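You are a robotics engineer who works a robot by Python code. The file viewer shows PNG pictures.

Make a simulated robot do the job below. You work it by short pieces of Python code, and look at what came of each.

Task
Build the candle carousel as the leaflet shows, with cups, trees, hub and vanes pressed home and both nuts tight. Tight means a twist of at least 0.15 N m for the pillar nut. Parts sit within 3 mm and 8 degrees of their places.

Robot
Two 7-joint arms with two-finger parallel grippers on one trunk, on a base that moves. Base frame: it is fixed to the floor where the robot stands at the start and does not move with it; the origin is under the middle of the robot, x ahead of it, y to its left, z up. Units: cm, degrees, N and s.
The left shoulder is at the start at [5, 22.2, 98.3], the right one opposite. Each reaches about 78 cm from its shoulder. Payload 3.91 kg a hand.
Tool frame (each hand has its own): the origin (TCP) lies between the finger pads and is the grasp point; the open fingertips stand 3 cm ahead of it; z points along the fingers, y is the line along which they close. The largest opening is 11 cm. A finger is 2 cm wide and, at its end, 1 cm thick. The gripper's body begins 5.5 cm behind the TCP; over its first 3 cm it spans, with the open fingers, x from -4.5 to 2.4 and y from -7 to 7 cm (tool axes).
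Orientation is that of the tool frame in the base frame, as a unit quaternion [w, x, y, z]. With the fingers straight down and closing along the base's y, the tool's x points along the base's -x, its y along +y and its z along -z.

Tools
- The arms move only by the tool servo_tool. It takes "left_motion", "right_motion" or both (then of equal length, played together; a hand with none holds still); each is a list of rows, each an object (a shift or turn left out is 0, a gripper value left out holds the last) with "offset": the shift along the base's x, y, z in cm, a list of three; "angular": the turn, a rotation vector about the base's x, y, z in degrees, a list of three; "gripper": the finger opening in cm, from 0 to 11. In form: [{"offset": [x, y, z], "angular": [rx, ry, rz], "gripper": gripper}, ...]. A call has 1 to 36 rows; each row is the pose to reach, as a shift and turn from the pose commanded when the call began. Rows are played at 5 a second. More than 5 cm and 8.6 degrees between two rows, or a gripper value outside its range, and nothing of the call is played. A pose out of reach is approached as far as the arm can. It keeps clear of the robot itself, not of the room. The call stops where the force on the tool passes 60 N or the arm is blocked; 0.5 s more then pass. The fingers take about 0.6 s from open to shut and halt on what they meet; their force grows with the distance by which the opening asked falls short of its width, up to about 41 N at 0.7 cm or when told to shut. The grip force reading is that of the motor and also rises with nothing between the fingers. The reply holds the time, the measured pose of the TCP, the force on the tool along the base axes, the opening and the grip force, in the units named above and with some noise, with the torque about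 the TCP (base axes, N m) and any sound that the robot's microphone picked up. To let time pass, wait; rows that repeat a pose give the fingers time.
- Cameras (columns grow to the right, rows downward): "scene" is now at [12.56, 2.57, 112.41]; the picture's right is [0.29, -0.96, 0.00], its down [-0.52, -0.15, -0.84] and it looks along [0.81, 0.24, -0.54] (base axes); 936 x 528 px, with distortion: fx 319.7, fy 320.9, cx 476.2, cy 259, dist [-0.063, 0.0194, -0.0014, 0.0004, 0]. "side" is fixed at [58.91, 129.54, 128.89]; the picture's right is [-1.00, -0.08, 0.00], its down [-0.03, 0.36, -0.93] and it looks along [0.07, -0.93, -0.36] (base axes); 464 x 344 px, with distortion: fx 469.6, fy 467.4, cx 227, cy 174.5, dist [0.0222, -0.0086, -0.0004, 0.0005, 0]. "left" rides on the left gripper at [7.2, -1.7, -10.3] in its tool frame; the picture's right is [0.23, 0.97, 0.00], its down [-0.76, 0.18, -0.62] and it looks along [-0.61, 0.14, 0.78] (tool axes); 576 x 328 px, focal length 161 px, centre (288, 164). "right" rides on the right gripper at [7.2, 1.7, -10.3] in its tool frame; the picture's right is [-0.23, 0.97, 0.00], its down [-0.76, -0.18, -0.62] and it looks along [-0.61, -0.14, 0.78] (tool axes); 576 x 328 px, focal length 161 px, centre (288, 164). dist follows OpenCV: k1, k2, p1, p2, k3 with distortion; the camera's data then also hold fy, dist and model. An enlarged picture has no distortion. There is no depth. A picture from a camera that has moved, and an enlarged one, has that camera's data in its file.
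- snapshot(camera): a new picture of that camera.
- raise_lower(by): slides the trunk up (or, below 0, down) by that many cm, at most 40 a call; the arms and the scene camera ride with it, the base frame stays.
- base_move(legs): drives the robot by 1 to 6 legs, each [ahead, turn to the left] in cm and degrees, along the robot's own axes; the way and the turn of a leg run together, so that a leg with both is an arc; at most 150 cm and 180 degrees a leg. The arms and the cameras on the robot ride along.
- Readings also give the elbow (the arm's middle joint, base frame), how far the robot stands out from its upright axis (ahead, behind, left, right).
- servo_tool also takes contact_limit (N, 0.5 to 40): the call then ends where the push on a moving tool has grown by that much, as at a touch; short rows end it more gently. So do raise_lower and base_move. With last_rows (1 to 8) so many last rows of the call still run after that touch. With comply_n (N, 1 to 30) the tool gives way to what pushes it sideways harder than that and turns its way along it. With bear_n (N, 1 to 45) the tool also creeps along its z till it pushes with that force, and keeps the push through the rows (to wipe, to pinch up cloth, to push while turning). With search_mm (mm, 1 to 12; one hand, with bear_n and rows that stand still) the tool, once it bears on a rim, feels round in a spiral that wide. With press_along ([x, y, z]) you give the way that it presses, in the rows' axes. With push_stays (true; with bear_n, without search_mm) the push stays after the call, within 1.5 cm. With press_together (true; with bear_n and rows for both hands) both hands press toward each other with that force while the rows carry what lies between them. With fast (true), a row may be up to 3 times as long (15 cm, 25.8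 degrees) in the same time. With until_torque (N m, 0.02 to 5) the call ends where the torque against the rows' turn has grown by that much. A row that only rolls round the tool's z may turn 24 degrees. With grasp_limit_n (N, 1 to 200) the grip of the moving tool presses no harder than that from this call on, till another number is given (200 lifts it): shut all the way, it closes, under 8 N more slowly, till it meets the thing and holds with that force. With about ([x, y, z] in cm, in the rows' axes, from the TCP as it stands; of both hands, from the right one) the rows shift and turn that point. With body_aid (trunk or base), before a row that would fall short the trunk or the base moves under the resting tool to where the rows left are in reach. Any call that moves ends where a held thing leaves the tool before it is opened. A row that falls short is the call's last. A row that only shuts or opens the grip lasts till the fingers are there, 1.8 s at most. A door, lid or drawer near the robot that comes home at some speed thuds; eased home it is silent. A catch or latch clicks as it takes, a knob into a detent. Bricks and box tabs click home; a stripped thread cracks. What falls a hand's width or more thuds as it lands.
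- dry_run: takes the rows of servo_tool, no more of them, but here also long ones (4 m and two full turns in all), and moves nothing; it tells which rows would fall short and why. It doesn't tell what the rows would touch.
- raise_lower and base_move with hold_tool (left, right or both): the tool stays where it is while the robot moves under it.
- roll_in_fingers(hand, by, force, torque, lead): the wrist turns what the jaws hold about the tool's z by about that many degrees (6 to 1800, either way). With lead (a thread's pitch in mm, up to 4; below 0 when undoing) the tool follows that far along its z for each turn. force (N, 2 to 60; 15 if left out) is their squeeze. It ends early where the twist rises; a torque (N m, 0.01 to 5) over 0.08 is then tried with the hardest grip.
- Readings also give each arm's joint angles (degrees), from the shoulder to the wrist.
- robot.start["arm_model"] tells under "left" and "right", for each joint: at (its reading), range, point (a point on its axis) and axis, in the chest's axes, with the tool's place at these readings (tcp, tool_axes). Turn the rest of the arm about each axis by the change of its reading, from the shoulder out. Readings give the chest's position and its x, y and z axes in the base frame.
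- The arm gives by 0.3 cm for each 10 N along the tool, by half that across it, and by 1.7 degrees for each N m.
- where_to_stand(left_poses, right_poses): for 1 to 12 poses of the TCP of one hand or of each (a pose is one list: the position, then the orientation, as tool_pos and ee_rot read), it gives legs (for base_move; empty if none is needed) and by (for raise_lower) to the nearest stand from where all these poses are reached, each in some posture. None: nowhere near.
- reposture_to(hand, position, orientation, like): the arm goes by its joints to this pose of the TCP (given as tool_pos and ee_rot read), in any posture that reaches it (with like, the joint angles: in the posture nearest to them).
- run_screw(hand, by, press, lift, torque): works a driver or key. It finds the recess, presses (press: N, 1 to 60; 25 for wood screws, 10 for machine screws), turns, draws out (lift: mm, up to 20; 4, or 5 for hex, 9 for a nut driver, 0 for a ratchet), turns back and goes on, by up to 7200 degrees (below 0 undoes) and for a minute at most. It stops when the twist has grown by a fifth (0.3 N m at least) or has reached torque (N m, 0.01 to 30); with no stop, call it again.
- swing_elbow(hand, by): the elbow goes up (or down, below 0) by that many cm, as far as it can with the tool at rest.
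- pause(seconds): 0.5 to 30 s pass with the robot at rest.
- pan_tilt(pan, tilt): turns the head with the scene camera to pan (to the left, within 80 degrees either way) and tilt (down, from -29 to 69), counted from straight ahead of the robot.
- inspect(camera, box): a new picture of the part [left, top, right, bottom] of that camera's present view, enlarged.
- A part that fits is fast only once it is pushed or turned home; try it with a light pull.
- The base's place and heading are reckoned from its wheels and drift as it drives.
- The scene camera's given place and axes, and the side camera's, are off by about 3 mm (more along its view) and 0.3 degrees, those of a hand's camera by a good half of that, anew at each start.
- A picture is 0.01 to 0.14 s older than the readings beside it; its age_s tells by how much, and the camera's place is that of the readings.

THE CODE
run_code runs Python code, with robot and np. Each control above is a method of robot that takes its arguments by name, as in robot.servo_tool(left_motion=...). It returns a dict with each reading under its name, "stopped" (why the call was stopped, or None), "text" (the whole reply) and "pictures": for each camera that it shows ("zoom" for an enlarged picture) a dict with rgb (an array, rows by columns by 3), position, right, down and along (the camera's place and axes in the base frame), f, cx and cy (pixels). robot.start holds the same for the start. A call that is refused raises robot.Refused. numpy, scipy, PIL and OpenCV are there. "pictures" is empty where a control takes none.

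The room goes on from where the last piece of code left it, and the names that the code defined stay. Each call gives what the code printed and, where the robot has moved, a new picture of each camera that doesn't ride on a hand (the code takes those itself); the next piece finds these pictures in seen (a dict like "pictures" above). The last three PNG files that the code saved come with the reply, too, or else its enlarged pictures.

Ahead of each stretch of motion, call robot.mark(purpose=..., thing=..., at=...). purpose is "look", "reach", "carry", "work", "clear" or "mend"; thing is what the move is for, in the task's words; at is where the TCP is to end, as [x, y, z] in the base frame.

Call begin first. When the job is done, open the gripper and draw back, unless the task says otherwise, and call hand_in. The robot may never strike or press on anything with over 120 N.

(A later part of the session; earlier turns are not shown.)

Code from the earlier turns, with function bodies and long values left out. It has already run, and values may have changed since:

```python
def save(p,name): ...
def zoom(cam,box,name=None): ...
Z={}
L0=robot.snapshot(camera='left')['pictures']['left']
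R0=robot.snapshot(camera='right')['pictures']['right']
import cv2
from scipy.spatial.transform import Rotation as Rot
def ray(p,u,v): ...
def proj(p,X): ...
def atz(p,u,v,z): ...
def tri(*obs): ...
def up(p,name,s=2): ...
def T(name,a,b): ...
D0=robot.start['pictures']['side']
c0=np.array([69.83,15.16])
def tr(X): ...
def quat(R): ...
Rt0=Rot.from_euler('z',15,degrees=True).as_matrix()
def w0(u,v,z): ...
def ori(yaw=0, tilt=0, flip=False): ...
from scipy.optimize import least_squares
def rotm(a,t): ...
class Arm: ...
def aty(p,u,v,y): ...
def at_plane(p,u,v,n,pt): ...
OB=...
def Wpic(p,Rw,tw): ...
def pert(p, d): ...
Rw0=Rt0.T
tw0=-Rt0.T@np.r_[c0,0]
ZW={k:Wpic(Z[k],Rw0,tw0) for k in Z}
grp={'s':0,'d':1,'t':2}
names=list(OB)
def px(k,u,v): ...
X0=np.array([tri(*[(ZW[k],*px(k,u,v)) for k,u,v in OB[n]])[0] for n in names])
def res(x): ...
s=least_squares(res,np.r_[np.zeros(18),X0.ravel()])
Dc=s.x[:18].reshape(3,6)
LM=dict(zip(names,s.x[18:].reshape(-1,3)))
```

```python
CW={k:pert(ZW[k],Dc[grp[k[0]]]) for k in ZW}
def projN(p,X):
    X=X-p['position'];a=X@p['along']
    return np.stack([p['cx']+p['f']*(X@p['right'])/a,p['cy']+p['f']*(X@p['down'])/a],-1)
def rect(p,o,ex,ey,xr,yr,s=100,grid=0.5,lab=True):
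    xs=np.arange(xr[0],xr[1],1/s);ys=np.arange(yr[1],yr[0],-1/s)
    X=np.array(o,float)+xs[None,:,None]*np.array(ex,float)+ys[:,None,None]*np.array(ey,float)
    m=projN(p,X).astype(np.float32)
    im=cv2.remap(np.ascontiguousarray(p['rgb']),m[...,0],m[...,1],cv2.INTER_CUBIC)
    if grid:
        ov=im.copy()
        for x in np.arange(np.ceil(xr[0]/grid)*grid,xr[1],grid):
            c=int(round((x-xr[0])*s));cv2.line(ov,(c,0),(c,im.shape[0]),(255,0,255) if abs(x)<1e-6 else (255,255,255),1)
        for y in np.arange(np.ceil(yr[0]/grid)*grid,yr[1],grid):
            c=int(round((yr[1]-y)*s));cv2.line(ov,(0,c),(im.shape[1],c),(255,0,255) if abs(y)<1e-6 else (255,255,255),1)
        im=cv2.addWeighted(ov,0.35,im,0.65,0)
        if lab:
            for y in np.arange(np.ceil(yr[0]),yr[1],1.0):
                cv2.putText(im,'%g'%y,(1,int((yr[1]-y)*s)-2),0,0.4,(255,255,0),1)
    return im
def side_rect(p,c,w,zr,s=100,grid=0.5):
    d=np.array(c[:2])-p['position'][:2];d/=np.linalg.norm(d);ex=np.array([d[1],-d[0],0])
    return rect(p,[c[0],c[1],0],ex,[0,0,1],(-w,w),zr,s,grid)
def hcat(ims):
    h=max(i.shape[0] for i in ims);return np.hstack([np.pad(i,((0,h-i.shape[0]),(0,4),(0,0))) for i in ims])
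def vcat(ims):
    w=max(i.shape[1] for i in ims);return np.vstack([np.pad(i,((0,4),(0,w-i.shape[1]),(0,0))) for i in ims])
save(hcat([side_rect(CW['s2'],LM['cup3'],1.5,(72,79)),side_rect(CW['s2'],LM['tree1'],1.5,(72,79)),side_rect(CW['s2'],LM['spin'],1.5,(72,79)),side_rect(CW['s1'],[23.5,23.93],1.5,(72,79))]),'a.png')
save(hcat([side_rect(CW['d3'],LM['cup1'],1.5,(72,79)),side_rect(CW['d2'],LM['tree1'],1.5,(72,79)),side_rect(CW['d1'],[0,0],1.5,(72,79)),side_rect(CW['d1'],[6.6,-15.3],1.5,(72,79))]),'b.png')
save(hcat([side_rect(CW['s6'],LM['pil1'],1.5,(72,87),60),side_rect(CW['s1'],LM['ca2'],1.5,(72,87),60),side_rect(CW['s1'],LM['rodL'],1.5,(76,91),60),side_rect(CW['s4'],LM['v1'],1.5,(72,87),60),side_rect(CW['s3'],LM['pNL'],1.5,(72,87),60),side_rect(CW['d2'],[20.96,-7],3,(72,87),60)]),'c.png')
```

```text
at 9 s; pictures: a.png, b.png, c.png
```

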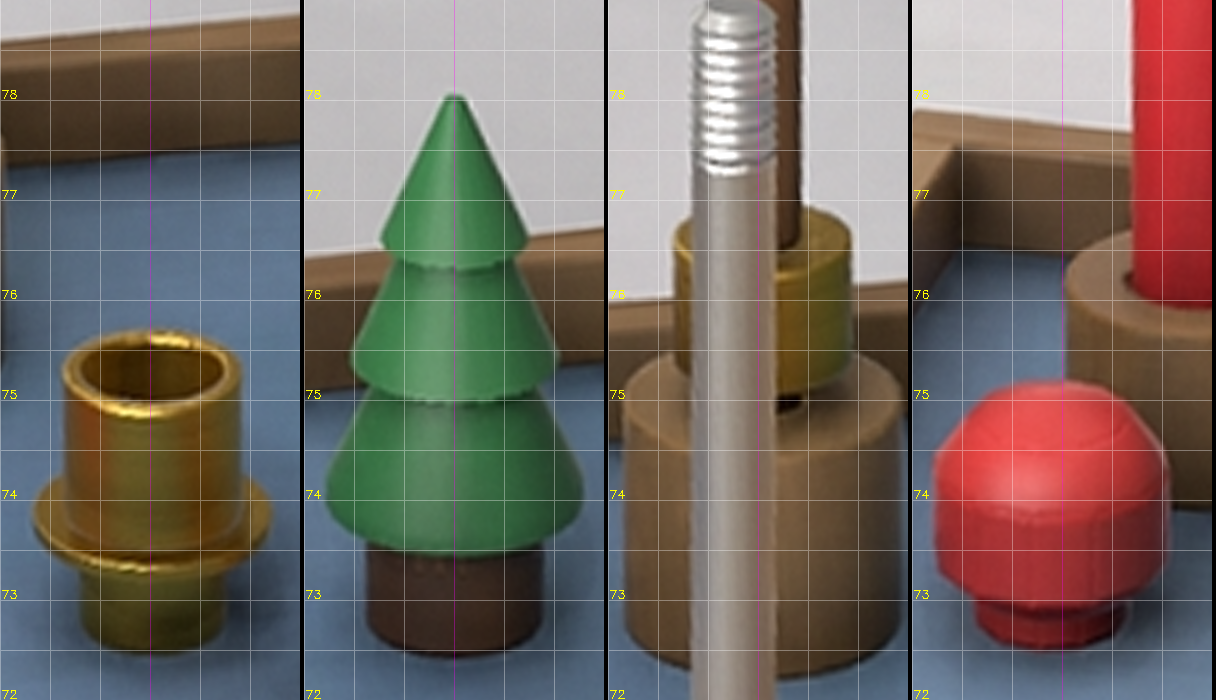

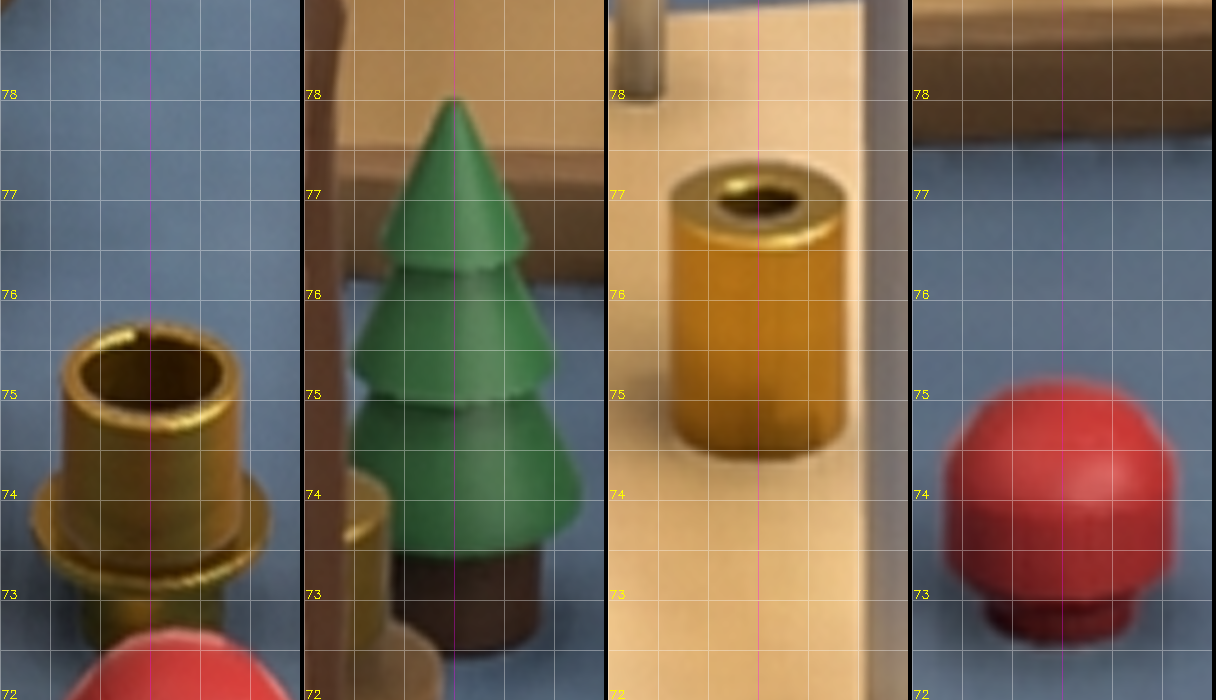

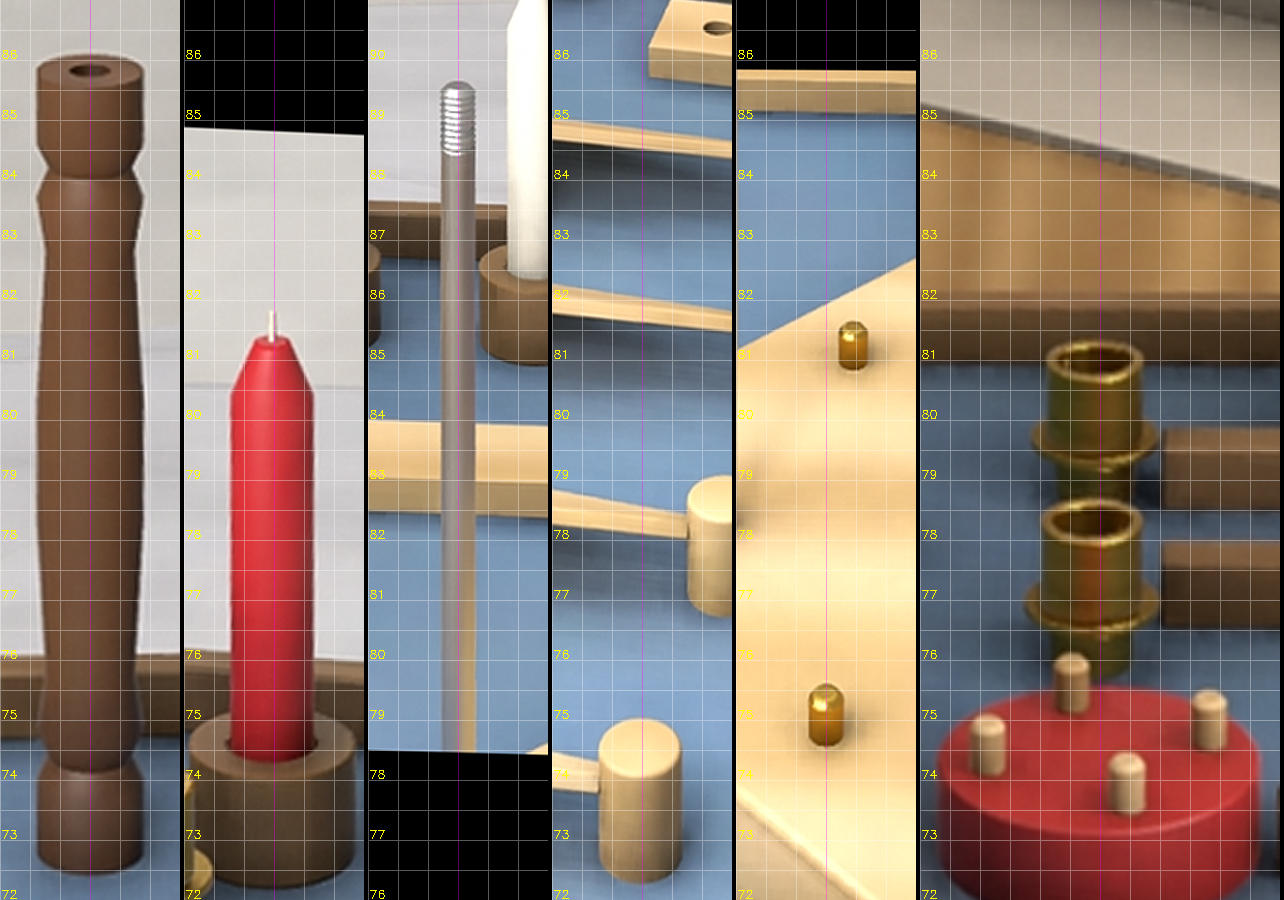

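```python
def zoomr(cam,box):
    r=robot.inspect(camera=cam,box=[int(round(b)) for b in box]);z=r['pictures']['zoom'];z['reply']={k:v for k,v in r.items() if k not in('pictures',)};return z
r=robot.snapshot(camera='left');L1=r['pictures']['left'];print(r.keys());print(r['text'])
R1=robot.snapshot(camera='right')['pictures']['right']
save(vcat([cv2.resize(L1['rgb'],None,fx=1.6,fy=1.6),cv2.resize(R1['rgb'],None,fx=1.6,fy=1.6)]),'a.png')
Z['g1']=zoomr('side',[175,0,325,112]);up(Z['g1'],'b.png')
```

```text
dict_keys(['stopped', 'text', 'taken', 'pictures'])
taken
at 9 s; pictures: a.png, b.png
```

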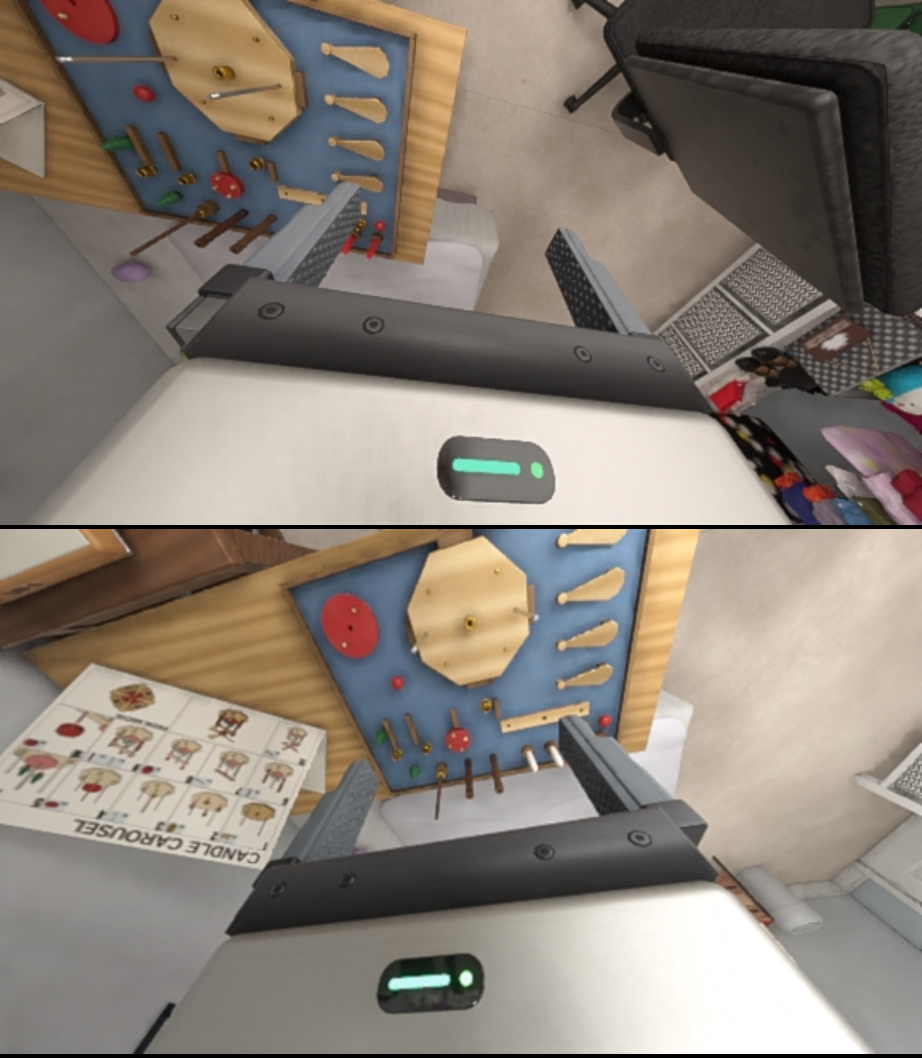

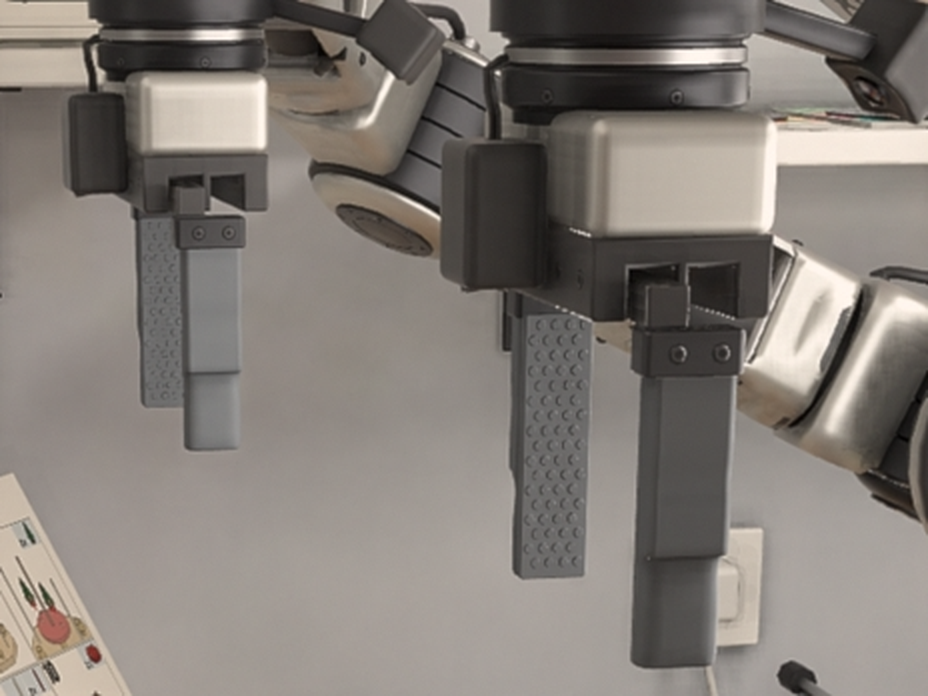

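```python
def top_rect(p,c,z,w,s=100,grid=0.5,h=None):
    h=h or w
    return rect(p,[c[0],c[1],z],[0,-1,0],[1,0,0],(-w,w),(-h,h),s,grid)
save(top_rect(CW['t1'],[0,0],74.8,11,45,1.0),'a.png')
save(hcat([top_rect(CW['t5'],LM['disc'],73.6,5,70),top_rect(CW['t3'],[20.96,-7],74.4,3.2,80)]),'b.png')
save(vcat([top_rect(CW['t2'],LM['bM'],73.6,10,60,0.5,2),top_rect(CW['t4'],[0.27,19],74.0,6,80,0.5,3),top_rect(CW['d5'],[0.27,19],74.0,6,80,0.5,3)]),'c.png')
```

```text
at 9 s; pictures: a.png, b.png, c.png
```

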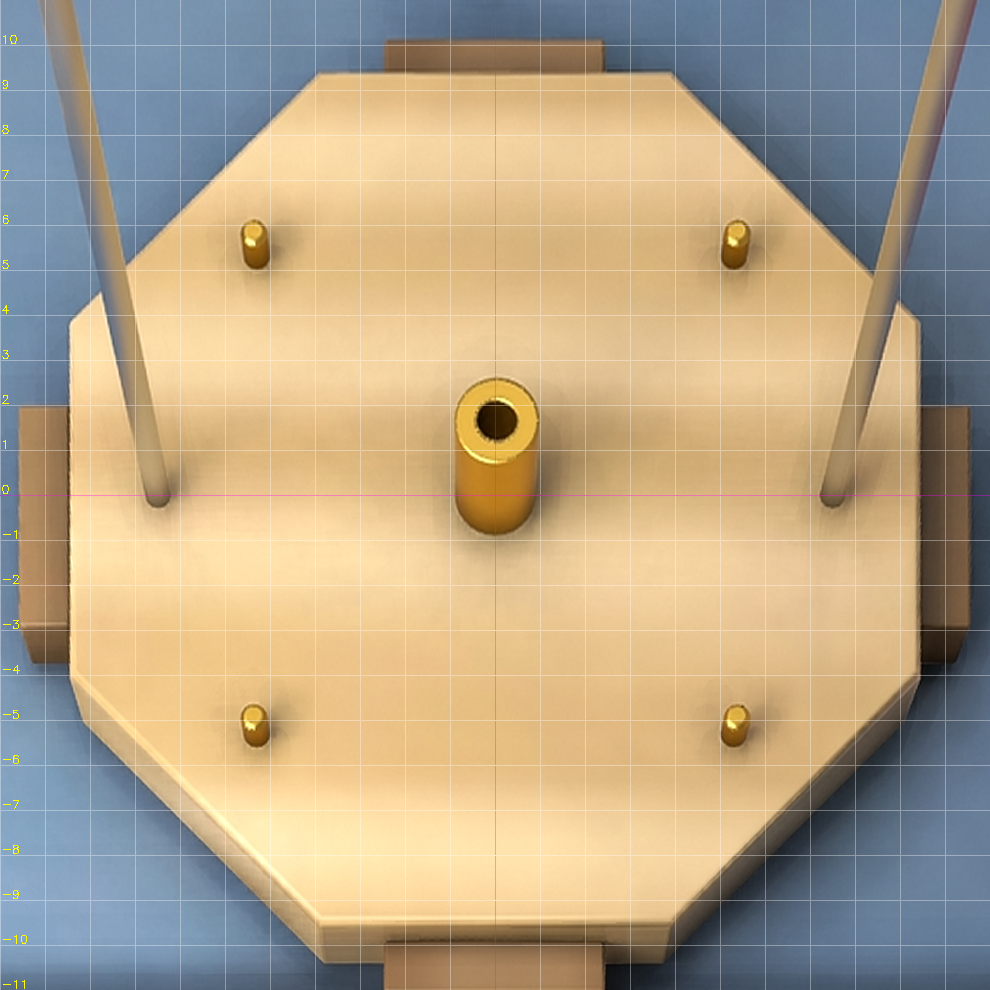

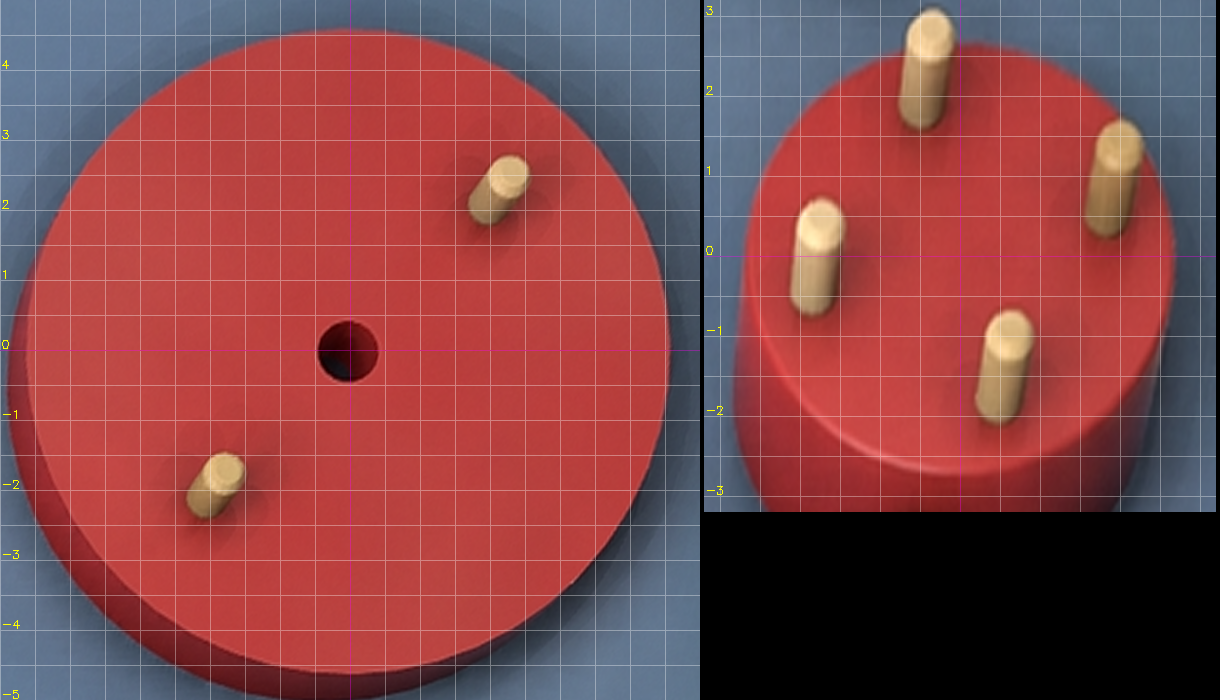

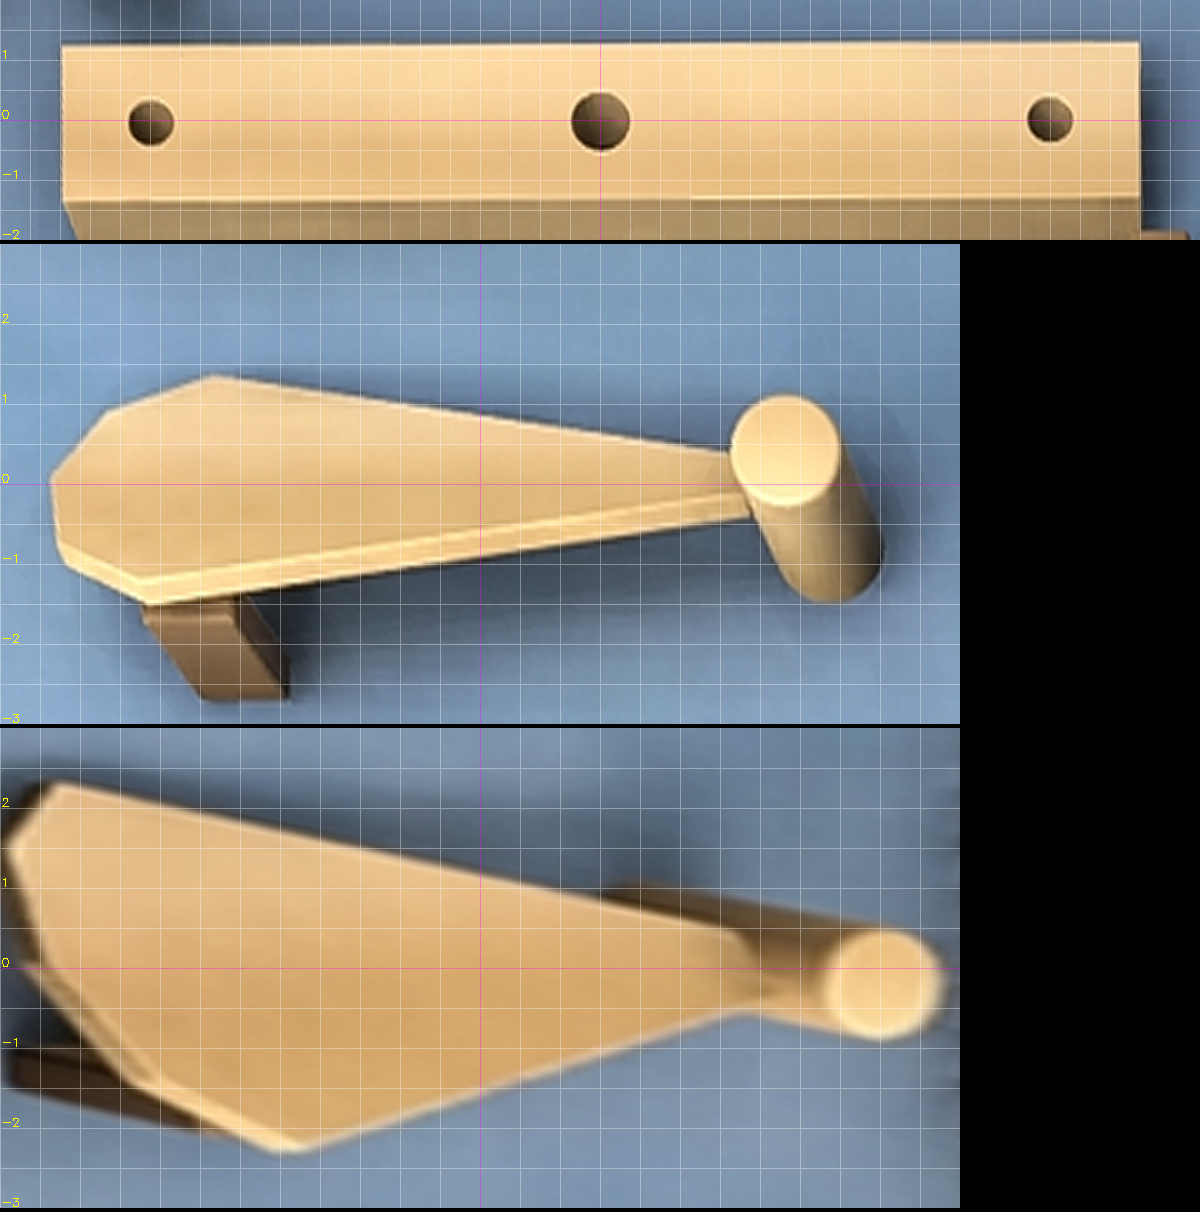

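```python
import time
from scipy.ndimage import map_coordinates,gaussian_filter1d
ZF=72.8
# model features: ('circ',c,r,mode) ('cyl',c,r,z0,z1) ('seg',a,b,normal,mode)
def f_samples(f,C,step=0.25):
    k=f[0];ez=np.array([0,0,1.])
    if k=='circ':
        c=np.array(f[1],float);r=f[2];n=max(16,min(60,int(2*np.pi*r/step)));a=np.linspace(0,2*np.pi,n,endpoint=False)
        N=np.c_[np.cos(a),np.sin(a),0*a];X=c+r*N;T=np.c_[-N[:,1],N[:,0],0*a]
        d=((C-X)*N).sum(1)
        m={'all':d<1e9,'far':d<0,'near':d>0}[f[3]]
        return X[m],T[m]
    if k=='cyl':
        c=np.array(f[1][:2],float);r=f[2];d=C[:2]-c;D=np.linalg.norm(d)
        if D<r*1.5: return np.zeros((0,3)),np.zeros((0,3))
        a0=np.arctan2(d[1],d[0]);b=np.arccos(r/D);zs=np.linspace(f[3],f[4],max(3,min(20,int((f[4]-f[3])/step))))
        X=np.array([[c[0]+r*np.cos(a0+s*b),c[1]+r*np.sin(a0+s*b),z] for s in(1,-1) for z in zs]);return X,np.tile(ez,(len(X),1))
    if k=='seg':
        a=np.array(f[1],float);b=np.array(f[2],float);L=np.linalg.norm(b-a);t=np.linspace(0.08,0.92,max(3,min(14,int(L/step))))
        X=a+t[:,None]*(b-a);T=np.tile((b-a)/L,(len(X),1))
        if len(f)>3:
            d=(C-X)@np.array(f[3]);m=d<0 if f[4]=='far' else d>0
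            return X[m],T[m]
        return X,T
def find_edges(p,X,T,w,thr=5):
    if len(X)==0: return np.zeros(0,bool),np.zeros((0,2)),np.zeros((0,2))
    dep=(X-p['position'])@p['along']
    m0=projN(p,X);t=projN(p,X+0.01*T)-m0;t/=np.linalg.norm(t,axis=1)[:,None]+1e-12;n=np.c_[-t[:,1],t[:,0]]
    H,W_=p['rgb'].shape[:2]
    wp=np.clip(w*p['f']/np.maximum(dep,1),2.0,40)
    ok=(dep>2)&(m0[:,0]>wp+2)&(m0[:,0]<W_-wp-3)&(m0[:,1]>wp+2)&(m0[:,1]<H-wp-3)
    if not ok.any(): return ok,m0,n
    Wm=int(np.ceil(wp[ok].max()))+2
    s=np.arange(-Wm,Wm+.01,0.25)
    if '_f' not in p: p['_f']=cv2.GaussianBlur(p['rgb'].astype(np.float32),(0,0),0.7)
    prof=0
    for dt in(-1,0,1):
        q=(m0[:,None,:]+s[None,:,None]*n[:,None,:]+dt*t[:,None,:]).astype(np.float32)
        prof=prof+cv2.remap(p['_f'],q[...,0],q[...,1],cv2.INTER_LINEAR)/3
    g=np.linalg.norm(gaussian_filter1d(prof,2.5,axis=1,order=1)*4,axis=2)
    gw=g*np.where(np.abs(s)[None,:]<=wp[:,None],1-0.4*(s[None,:]/wp[:,None])**2,0)
    i=gw.argmax(1);ar=np.arange(len(X));i=np.clip(i,1,len(s)-2)
    for _ in range(3):
        i=np.clip(i+(g[ar,np.minimum(i+1,len(s)-1)]>g[ar,i])-(g[ar,i-1]>g[ar,i]),1,len(s)-2)
    ok&=(g[ar,i]>thr)&(np.abs(s[i])<wp-0.2)
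    return ok,m0+s[i][:,None]*n,n
FE={}
oc=[10.2*np.array([np.cos(a),np.sin(a)]) for a in np.radians(22.5+45*np.arange(9))]
FE['base']=[]
for a,b in zip(oc[:-1],oc[1:]):
    n=np.r_[(a+b)/np.linalg.norm(a+b),0]
    FE['base']+=[('seg',np.r_[a,74.75],np.r_[b,74.75],n,'far')]
    if abs(n[0]*n[1])>0.1: FE['base']+=[('seg',np.r_[a,ZF],np.r_[b,ZF],n,'near')]
def solid(c,r,z0,z1): return [('circ',[c[0],c[1],z1],r,'far'),('circ',[c[0],c[1],z0],r,'near'),('cyl',c,r,z0+.1,z1-.1)]
FE['bush']=solid([0,0],0.9,74.8,77.0)
FE['rodL']=[('cyl',[0,7.5],0.3,75.2,89.2)];FE['rodR']=[('cyl',[0,-7.5],0.3,75.2,89.2)]
for n in('pFL','pFR','pNL','pNR'): FE[n]=[('cyl',LM[n],0.3,74.85,75.35),('circ',[LM[n][0],LM[n][1],74.8],0.3,'near')]
FE['disc']=solid(LM['disc'],4.6,ZF,73.6)[:2]+[('circ',np.r_[LM['disc'][:2],73.6],0.435,'all')]
LM['hub']=np.r_[np.mean([LM[k][:2] for k in('h1','h2','h3','h4')],0),74.4]
FE['hub']=solid(LM['hub'],2.7,ZF,74.37)
FE['bar']=[('circ',np.r_[LM[k][:2],73.6],r,'all') for k,r in(('bL',.375),('bM',.49),('bR',.375))]
for k in('v1','v2','v3','v4'): FE[k]=solid(LM[k],0.7,ZF,74.58)
for k in('ca1','ca2','ca3','ca4'): FE[k]=[('cyl',LM[k],0.7,75.3,80.2)]
for k in('pil1','pil2'): FE[k]=[('cyl',LM[k],0.9,84.7,85.7),('cyl',LM[k],0.9,72.9,73.9),('circ',np.r_[LM[k][:2],85.8],0.35,'all'),('circ',np.r_[LM[k][:2],85.8],0.9,'far')]
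FE['spin']=[('cyl',LM['spin'],0.4,77.5,90.4)]
def cupF(c,z0): return [('circ',[c[0],c[1],z0+2.46],0.9,'far'),('cyl',c,0.9,z0+1.6,z0+2.4),('circ',[c[0],c[1],z0+0.98],1.2,'near')]
for k in('cup1','cup2','cup3','cup4'): FE[k]=cupF(LM[k],ZF)
def collect(pics,feats,w):
    out=[]
    for p in pics:
        S=[f_samples(f,p['position']) for f in feats];X=np.vstack([s[0] for s in S]);T=np.vstack([s[1] for s in S])
        ok,m,n=find_edges(p,X,T,w);out.append((X[ok],m[ok],n[ok]))
    return out
def allF(keys=None,skip=()): return [f for k in (keys or FE) if k not in skip for f in FE[k]]
def pnp(pics,feats,ws=(0.5,0.25,0.12,0.08),prior=(0.5,0.5),verbose=True):
    for p in pics: p['_f']=cv2.GaussianBlur(p['rgb'].astype(np.float32),(0,0),0.7)
    d=np.zeros(6)
    for w in ws:
        obs=collect([pert(p,d) for p in pics],feats,w)
        def r(d):
            o=[]
            for p,(X,m,n) in zip(pics,obs):
                q=pert(p,d);o.append(((projN(q,X)-m)*n).sum(1)*((X-q['position'])@q['along'])/q['f'])
            return np.r_[np.concatenate(o),0.05*d[:3]/prior[0],0.05*d[3:]/prior[1]]
        s=least_squares(r,d,loss='cauchy',f_scale=w/5);d=s.x
    e=s.fun[:-6]
    if verbose: print('pnp',d,'n',len(e),'med',round(np.median(np.abs(e)),3))
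    return d,[pert(p,d) for p in pics]
def overlay(p,feats,col=(0,255,0),s=1):
    im=cv2.resize(p['rgb'],None,fx=s,fy=s,interpolation=cv2.INTER_CUBIC)
    for f in feats:
        X,T=f_samples(f,p['position'],0.12)
        X=X[(X-p['position'])@p['along']>1]
        for m in projN(p,X):
            x,y=int(round((m[0]+.5)*s-.5)),int(round((m[1]+.5)*s-.5))
            if 0<=x<im.shape[1]-1 and 0<=y<im.shape[0]-1: im[y:y+2,x:x+2]=col
    return im
for g in('s','d','t'):
    d,_=pnp([CW[k] for k in CW if k[0]==g],allF(),ws=(0.15,0.1,0.08))
t0=time.time()
HL=[zoomr('left',b) for b in([20,0,164,82],[140,0,284,82],[50,75,194,157],[140,75,284,157])]
HR=[zoomr('right',b) for b in([190,0,334,82],[280,0,424,82],[210,85,354,167],[280,75,424,157])]
print(time.time()-t0)
Rw,tw=Rw0.copy(),tw0+np.array([-0.3,-0.1,0])
dL,HLw=pnp([Wpic(p,Rw,tw) for p in HL],allF(),ws=(0.8,0.5,0.25,0.12,0.08))
dR,HRw=pnp([Wpic(p,Rw,tw) for p in HR],allF(),ws=(0.8,0.5,0.25,0.12,0.08))
save(vcat([hcat([overlay(p,allF()) for p in HLw[:2]]),hcat([overlay(p,allF()) for p in HLw[2:]])]),'a.png')
save(vcat([hcat([overlay(p,allF()) for p in HRw[:2]]),hcat([overlay(p,allF()) for p in HRw[2:]])]),'b.png')
```

```text
pnp [ 0.06 -0.03 -0.01  0.    0.02  0.01] n 1652 med 0.013
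pnp [-0.01 -0.07  0.04  0.03 -0.04 -0.02] n 2268 med 0.029
pnp [ 0.01  0.    0.01 -0.03  0.01  0.01] n 1597 med 0.018
3.8067495822906494
pnp [ 0.26 -0.38 -0.42  0.04 -0.08 -0.39] n 944 med 0.021
pnp [ 0.07 -0.27 -0.21 -0.06  0.03 -0.3 ] n 1186 med 0.023
at 9 s; pictures: a.png, b.png
```

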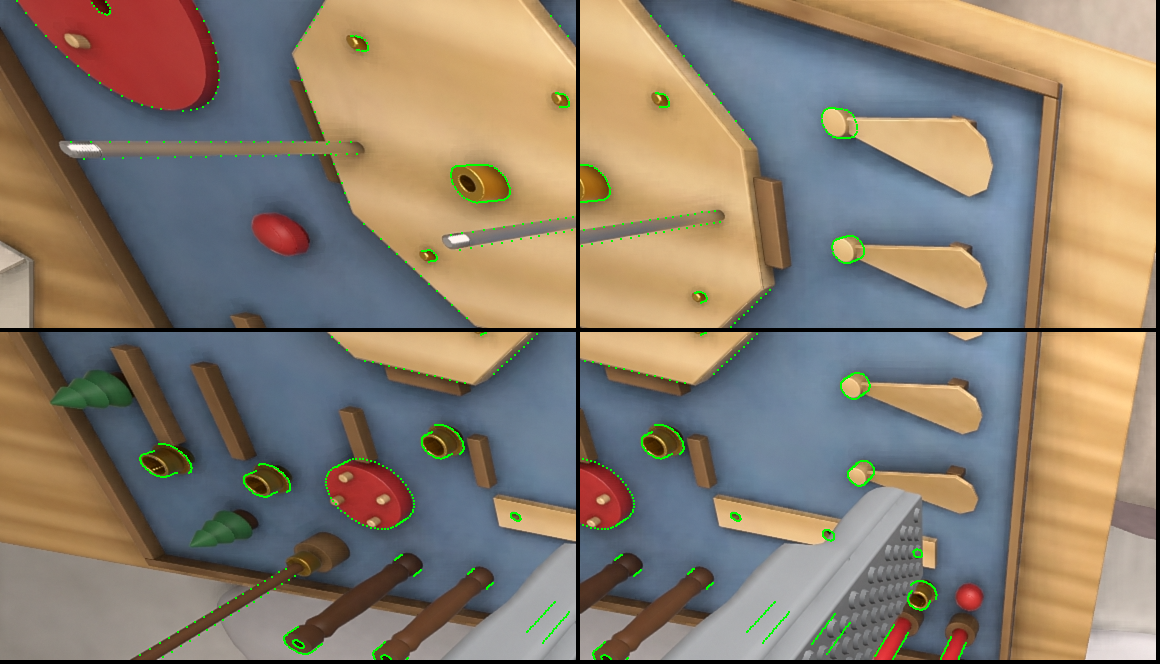

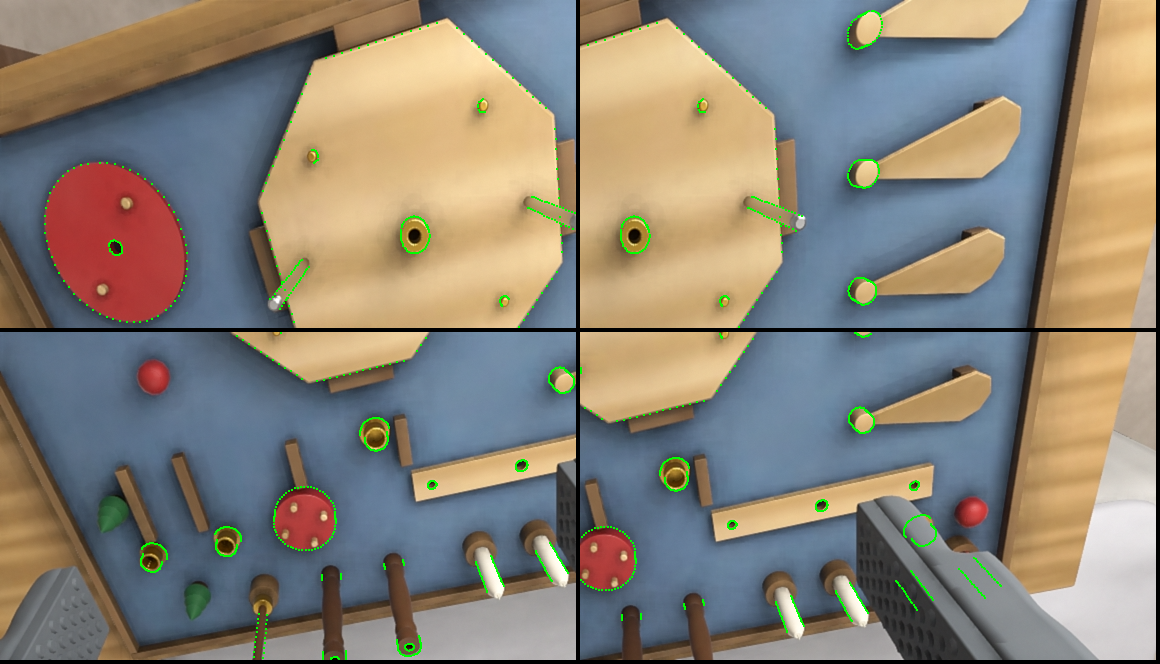

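```python
def q2R(q): return Rot.from_quat([q[1],q[2],q[3],q[0]]).as_matrix()
last=robot.pause if False else None
ST={'left':(np.array([56.98,50.43,115.45]),q2R([0,-0.135,0.991,-0.001])),'right':(np.array([73.04,14.45,115.28]),q2R([0,-0.134,0.991,0.0]))}
# nominal mounts from the start
MT={}
for h,p in(('left',L0),('right',R0)):
    Rr=q2R(robot.start[h+'_ee_rot']);pp=np.array(robot.start[h+'_tool_pos'])
    MT[h]=dict(position=Rr.T@(p['position']-pp),right=Rr.T@p['right'],down=Rr.T@p['down'],along=Rr.T@p['along'])
with np.printoptions(precision=4):
    print(MT)
    for h,p in(('left',L1),('right',R1)):
        pp,Rr=ST[h];print(Rr.T@(p['position']-pp),Rr.T@p['right'],Rr.T@p['along'])
def toolpic(p,h):
    q=dict(p);q.update(MT[h]);return q
def fingerF(op):
    F=[]
    for s in(1,-1):
        y=s*op/2;yo=s*(op/2+1)
        F+=[('seg',[1,y,-3],[1,y,3.3]),('seg',[-1,y,-3],[-1,y,3.3]),('seg',[-1.2,y,3],[1.2,y,3]),('seg',[1,y-.1*s,3],[1,yo+.1*s,3]),('seg',[1,yo,0.5],[1,yo,3.2])]
    return F
FG={}
ims=[]
for h in('left','right'):
    row=[]
    for s in(1,-1):
        m=proj(toolpic(L0,h),[0,s*5.8,1.8]);z=zoomr(h,[m[0]-48,m[1]-27,m[0]+48,m[1]+28]);FG[h,s]=z
        q=toolpic(z,h);im=cv2.resize(q['rgb'],None,fx=1.5,fy=1.5,interpolation=cv2.INTER_CUBIC)
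        for f in fingerF(11.02):
            a,b=(projN(q,np.array([f[1],f[2]],float))*1.5*16).astype(int);cv2.line(im,tuple(a),tuple(b),(0,255,0),1,cv2.LINE_AA,4)
        row.append(im)
    ims.append(hcat(row))
save(vcat(ims),'a.png')
```

```text
{'left': {'position': array([  7.14  ,  -1.8109, -10.4564]), 'right': array([ 0.2269,  0.9739, -0.0027]), 'down': array([-0.7621,  0.1758, -0.6232]), 'along': array([-0.6064,  0.1435,  0.782 ])}, 'right': {'position': array([  7.1966,   1.7144, -10.35  ]), 'right': array([-0.2285,  0.9735,  0.    ]), 'down': array([-0.7616, -0.1788, -0.6228]), 'along': array([-0.6063, -0.1423,  0.7824])}}
[  7.0978  -1.6522 -10.3748] [ 0.228   0.9737 -0.0018] [-0.6073  0.1436  0.7814]
[  7.4755   1.5925 -10.32  ] [-0.226   0.9742 -0.0012] [-0.6075 -0.1401  0.7818]
at 9 s; pictures: a.png
```

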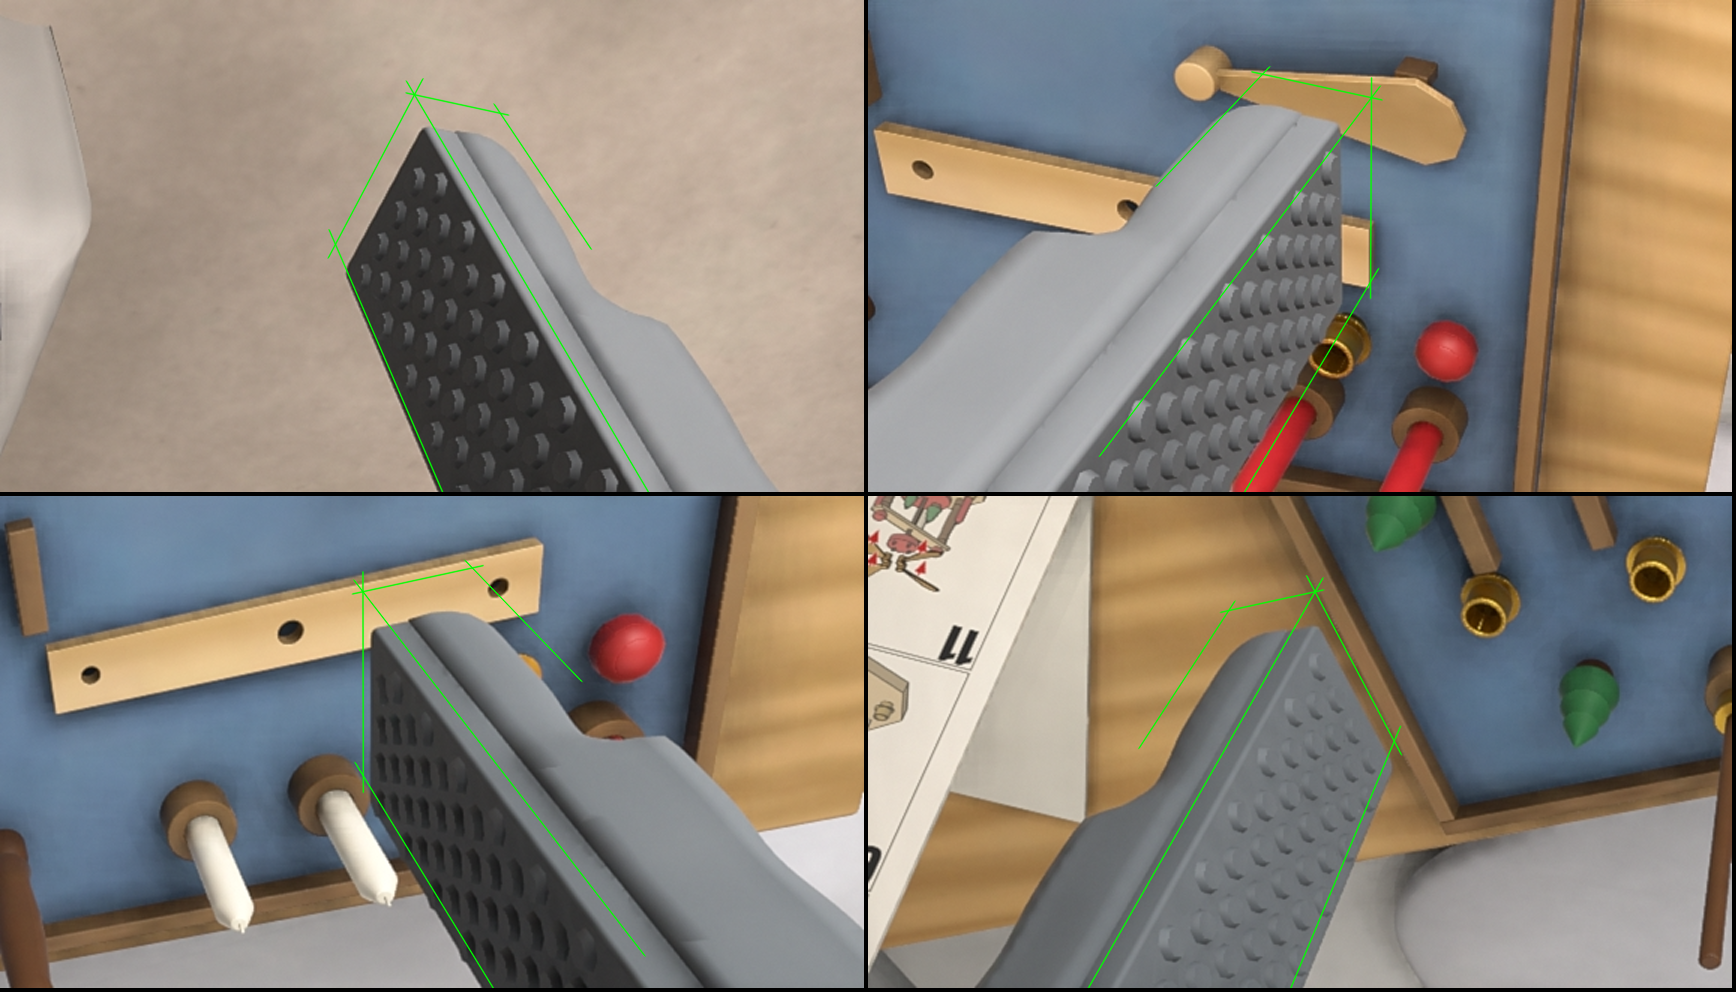

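```python
with np.printoptions(precision=4):
    for p in HL[:2]+[L1,FG['left',1]]+HR[:2]+[R1]: print(p['position'],p['along'],p['right'])
    print(HLw[0]['position'],HRw[0]['position'])
Dside=Dc[1]+np.array([-0.01,-0.07,0.04,0.03,-0.04,-0.02])
def sideW(p): return pert(Wpic(p,Rw0,tw0),Dside)
NOM={'left':np.array([7.2,-1.7,-10.3]),'right':np.array([7.2,1.7,-10.3])}
NOMR={h:np.array([MT[h]['right'],MT[h]['down'],MT[h]['along']]).T for h in MT}
# average nominal rotation, mirrored
r_=np.array([0.2272,0.9738,0]);a_=np.array([-0.6065,0.1415,0.7824]);a_-=r_*(a_@r_);a_/=np.linalg.norm(a_);r_/=np.linalg.norm(r_);d_=np.cross(a_,r_)
NOMR['left']=np.array([r_,d_,a_]).T
r2=r_*[-1,1,1];a2=a_*[1,-1,1];NOMR['right']=np.array([r2,np.cross(a2,r2),a2]).T
def camR(p): return np.array([p['right'],p['down'],p['along']]).T
def tool_from_cam(p,h):
    R=camR(p)@NOMR[h].T;return p['position']-R@NOM[h],R
gz={}
ims=[]
for h,pw in(('left',HLw[0]),('right',HRw[0])):
    t,R=tool_from_cam(pw,h);print(h,t,R)
    m=proj(sideW(D0),t+R@[0,0,0]);z=zoomr('side',[m[0]-39,max(0,m[1]-29),m[0]+39,max(0,m[1]-29)+58]);gz[h]=z;q=sideW(z)
    im=cv2.resize(q['rgb'],None,fx=2,fy=2,interpolation=cv2.INTER_CUBIC)
    for f in fingerF(11.02):
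        a,b=((projN(q,np.array([f[1],f[2]],float)@R.T+t)+.25)*2*16).astype(int);cv2.line(im,tuple(a),tuple(b),(0,255,0),1,cv2.LINE_AA,4)
    ims.append(im);print(q['f']*2/np.linalg.norm(t-q['position']),'px/cm')
save(hcat(ims),'a.png')
for h,obs in {'left':[(1,427,128,1),(1,346,270,-1),(-1,470,127,1),(-1,473,300,-1)],'right':[(1,372,134,1),(1,372,294,-1),(-1,447,131,1),(-1,523,274,-1)]}.items():
  for y0 in(5.51,5.6):
    def rr(x):
        o=[]
        for s,u,v,sx in obs:
            q=dict(FG[h,s]);q['position']=NOM[h]+x[:3];q['right'],q['down'],q['along']=NOMR[h].T
            o+=list(projN(q,np.array([sx*x[3],s*y0,3.0]))-np.array([u,v])/1.5)
        return o
    s_=least_squares(rr,[0,0,0,1]);print(h,y0,s_.x,s_.fun)
```

```text
[ 50.58  46.96 125.83] [ 0.547   0.2993 -0.7818] [-0.4801  0.8772 -0.0001]
[ 50.58  46.96 125.83] [ 0.547   0.2993 -0.7818] [-0.4801  0.8772 -0.0001]
[ 50.58  46.96 125.83] [ 0.547   0.2993 -0.7818] [-0.4801  0.8772 -0.0001]
[ 50.58  46.96 125.83] [ 0.547   0.2993 -0.7818] [-0.4801  0.8772 -0.0001]
[ 65.41  14.   125.6 ] [ 0.6229  0.0263 -0.7818] [-0.0408  0.9992  0.0012]
[ 65.41  14.   125.6 ] [ 0.6229  0.0263 -0.7818] [-0.0408  0.9992  0.0012]
[ 65.41  14.   125.6 ] [ 0.6229  0.0263 -0.7818] [-0.0408  0.9992  0.0012]
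[-10.4019  35.216  125.4104] [ -4.7998  -0.3515 125.3938]
left [ -3.18  36.95 115.13] [[-1. -0.  0.]
 [-0.  1.  0.]
 [-0.  0. -1.]]
69.4723500438295 px/cm
right [  2.41  -2.03 115.1 ] [[-1. -0.  0.]
 [-0.  1. -0.]
 [-0. -0. -1.]]
47.77906955625155 px/cm
left 5.51 [-0.11  0.02  0.54  0.92] [-1.51  0.88  1.32  0.46  0.56 -1.36 -0.34  0.21]
left 5.6 [ 0.   -0.01  0.33  0.94] [-1.51  0.88  1.32  0.46  0.56 -1.36 -0.34  0.21]
right 5.51 [0.15 0.   0.28 0.91] [ 0.71  0.04  0.21  4.95  0.49 -0.3  -1.61 -5.19]
right 5.6 [0.27 0.03 0.07 0.93] [ 0.71  0.04  0.21  4.95  0.49 -0.3  -1.61 -5.19]
at 9 s; pictures: a.png
```

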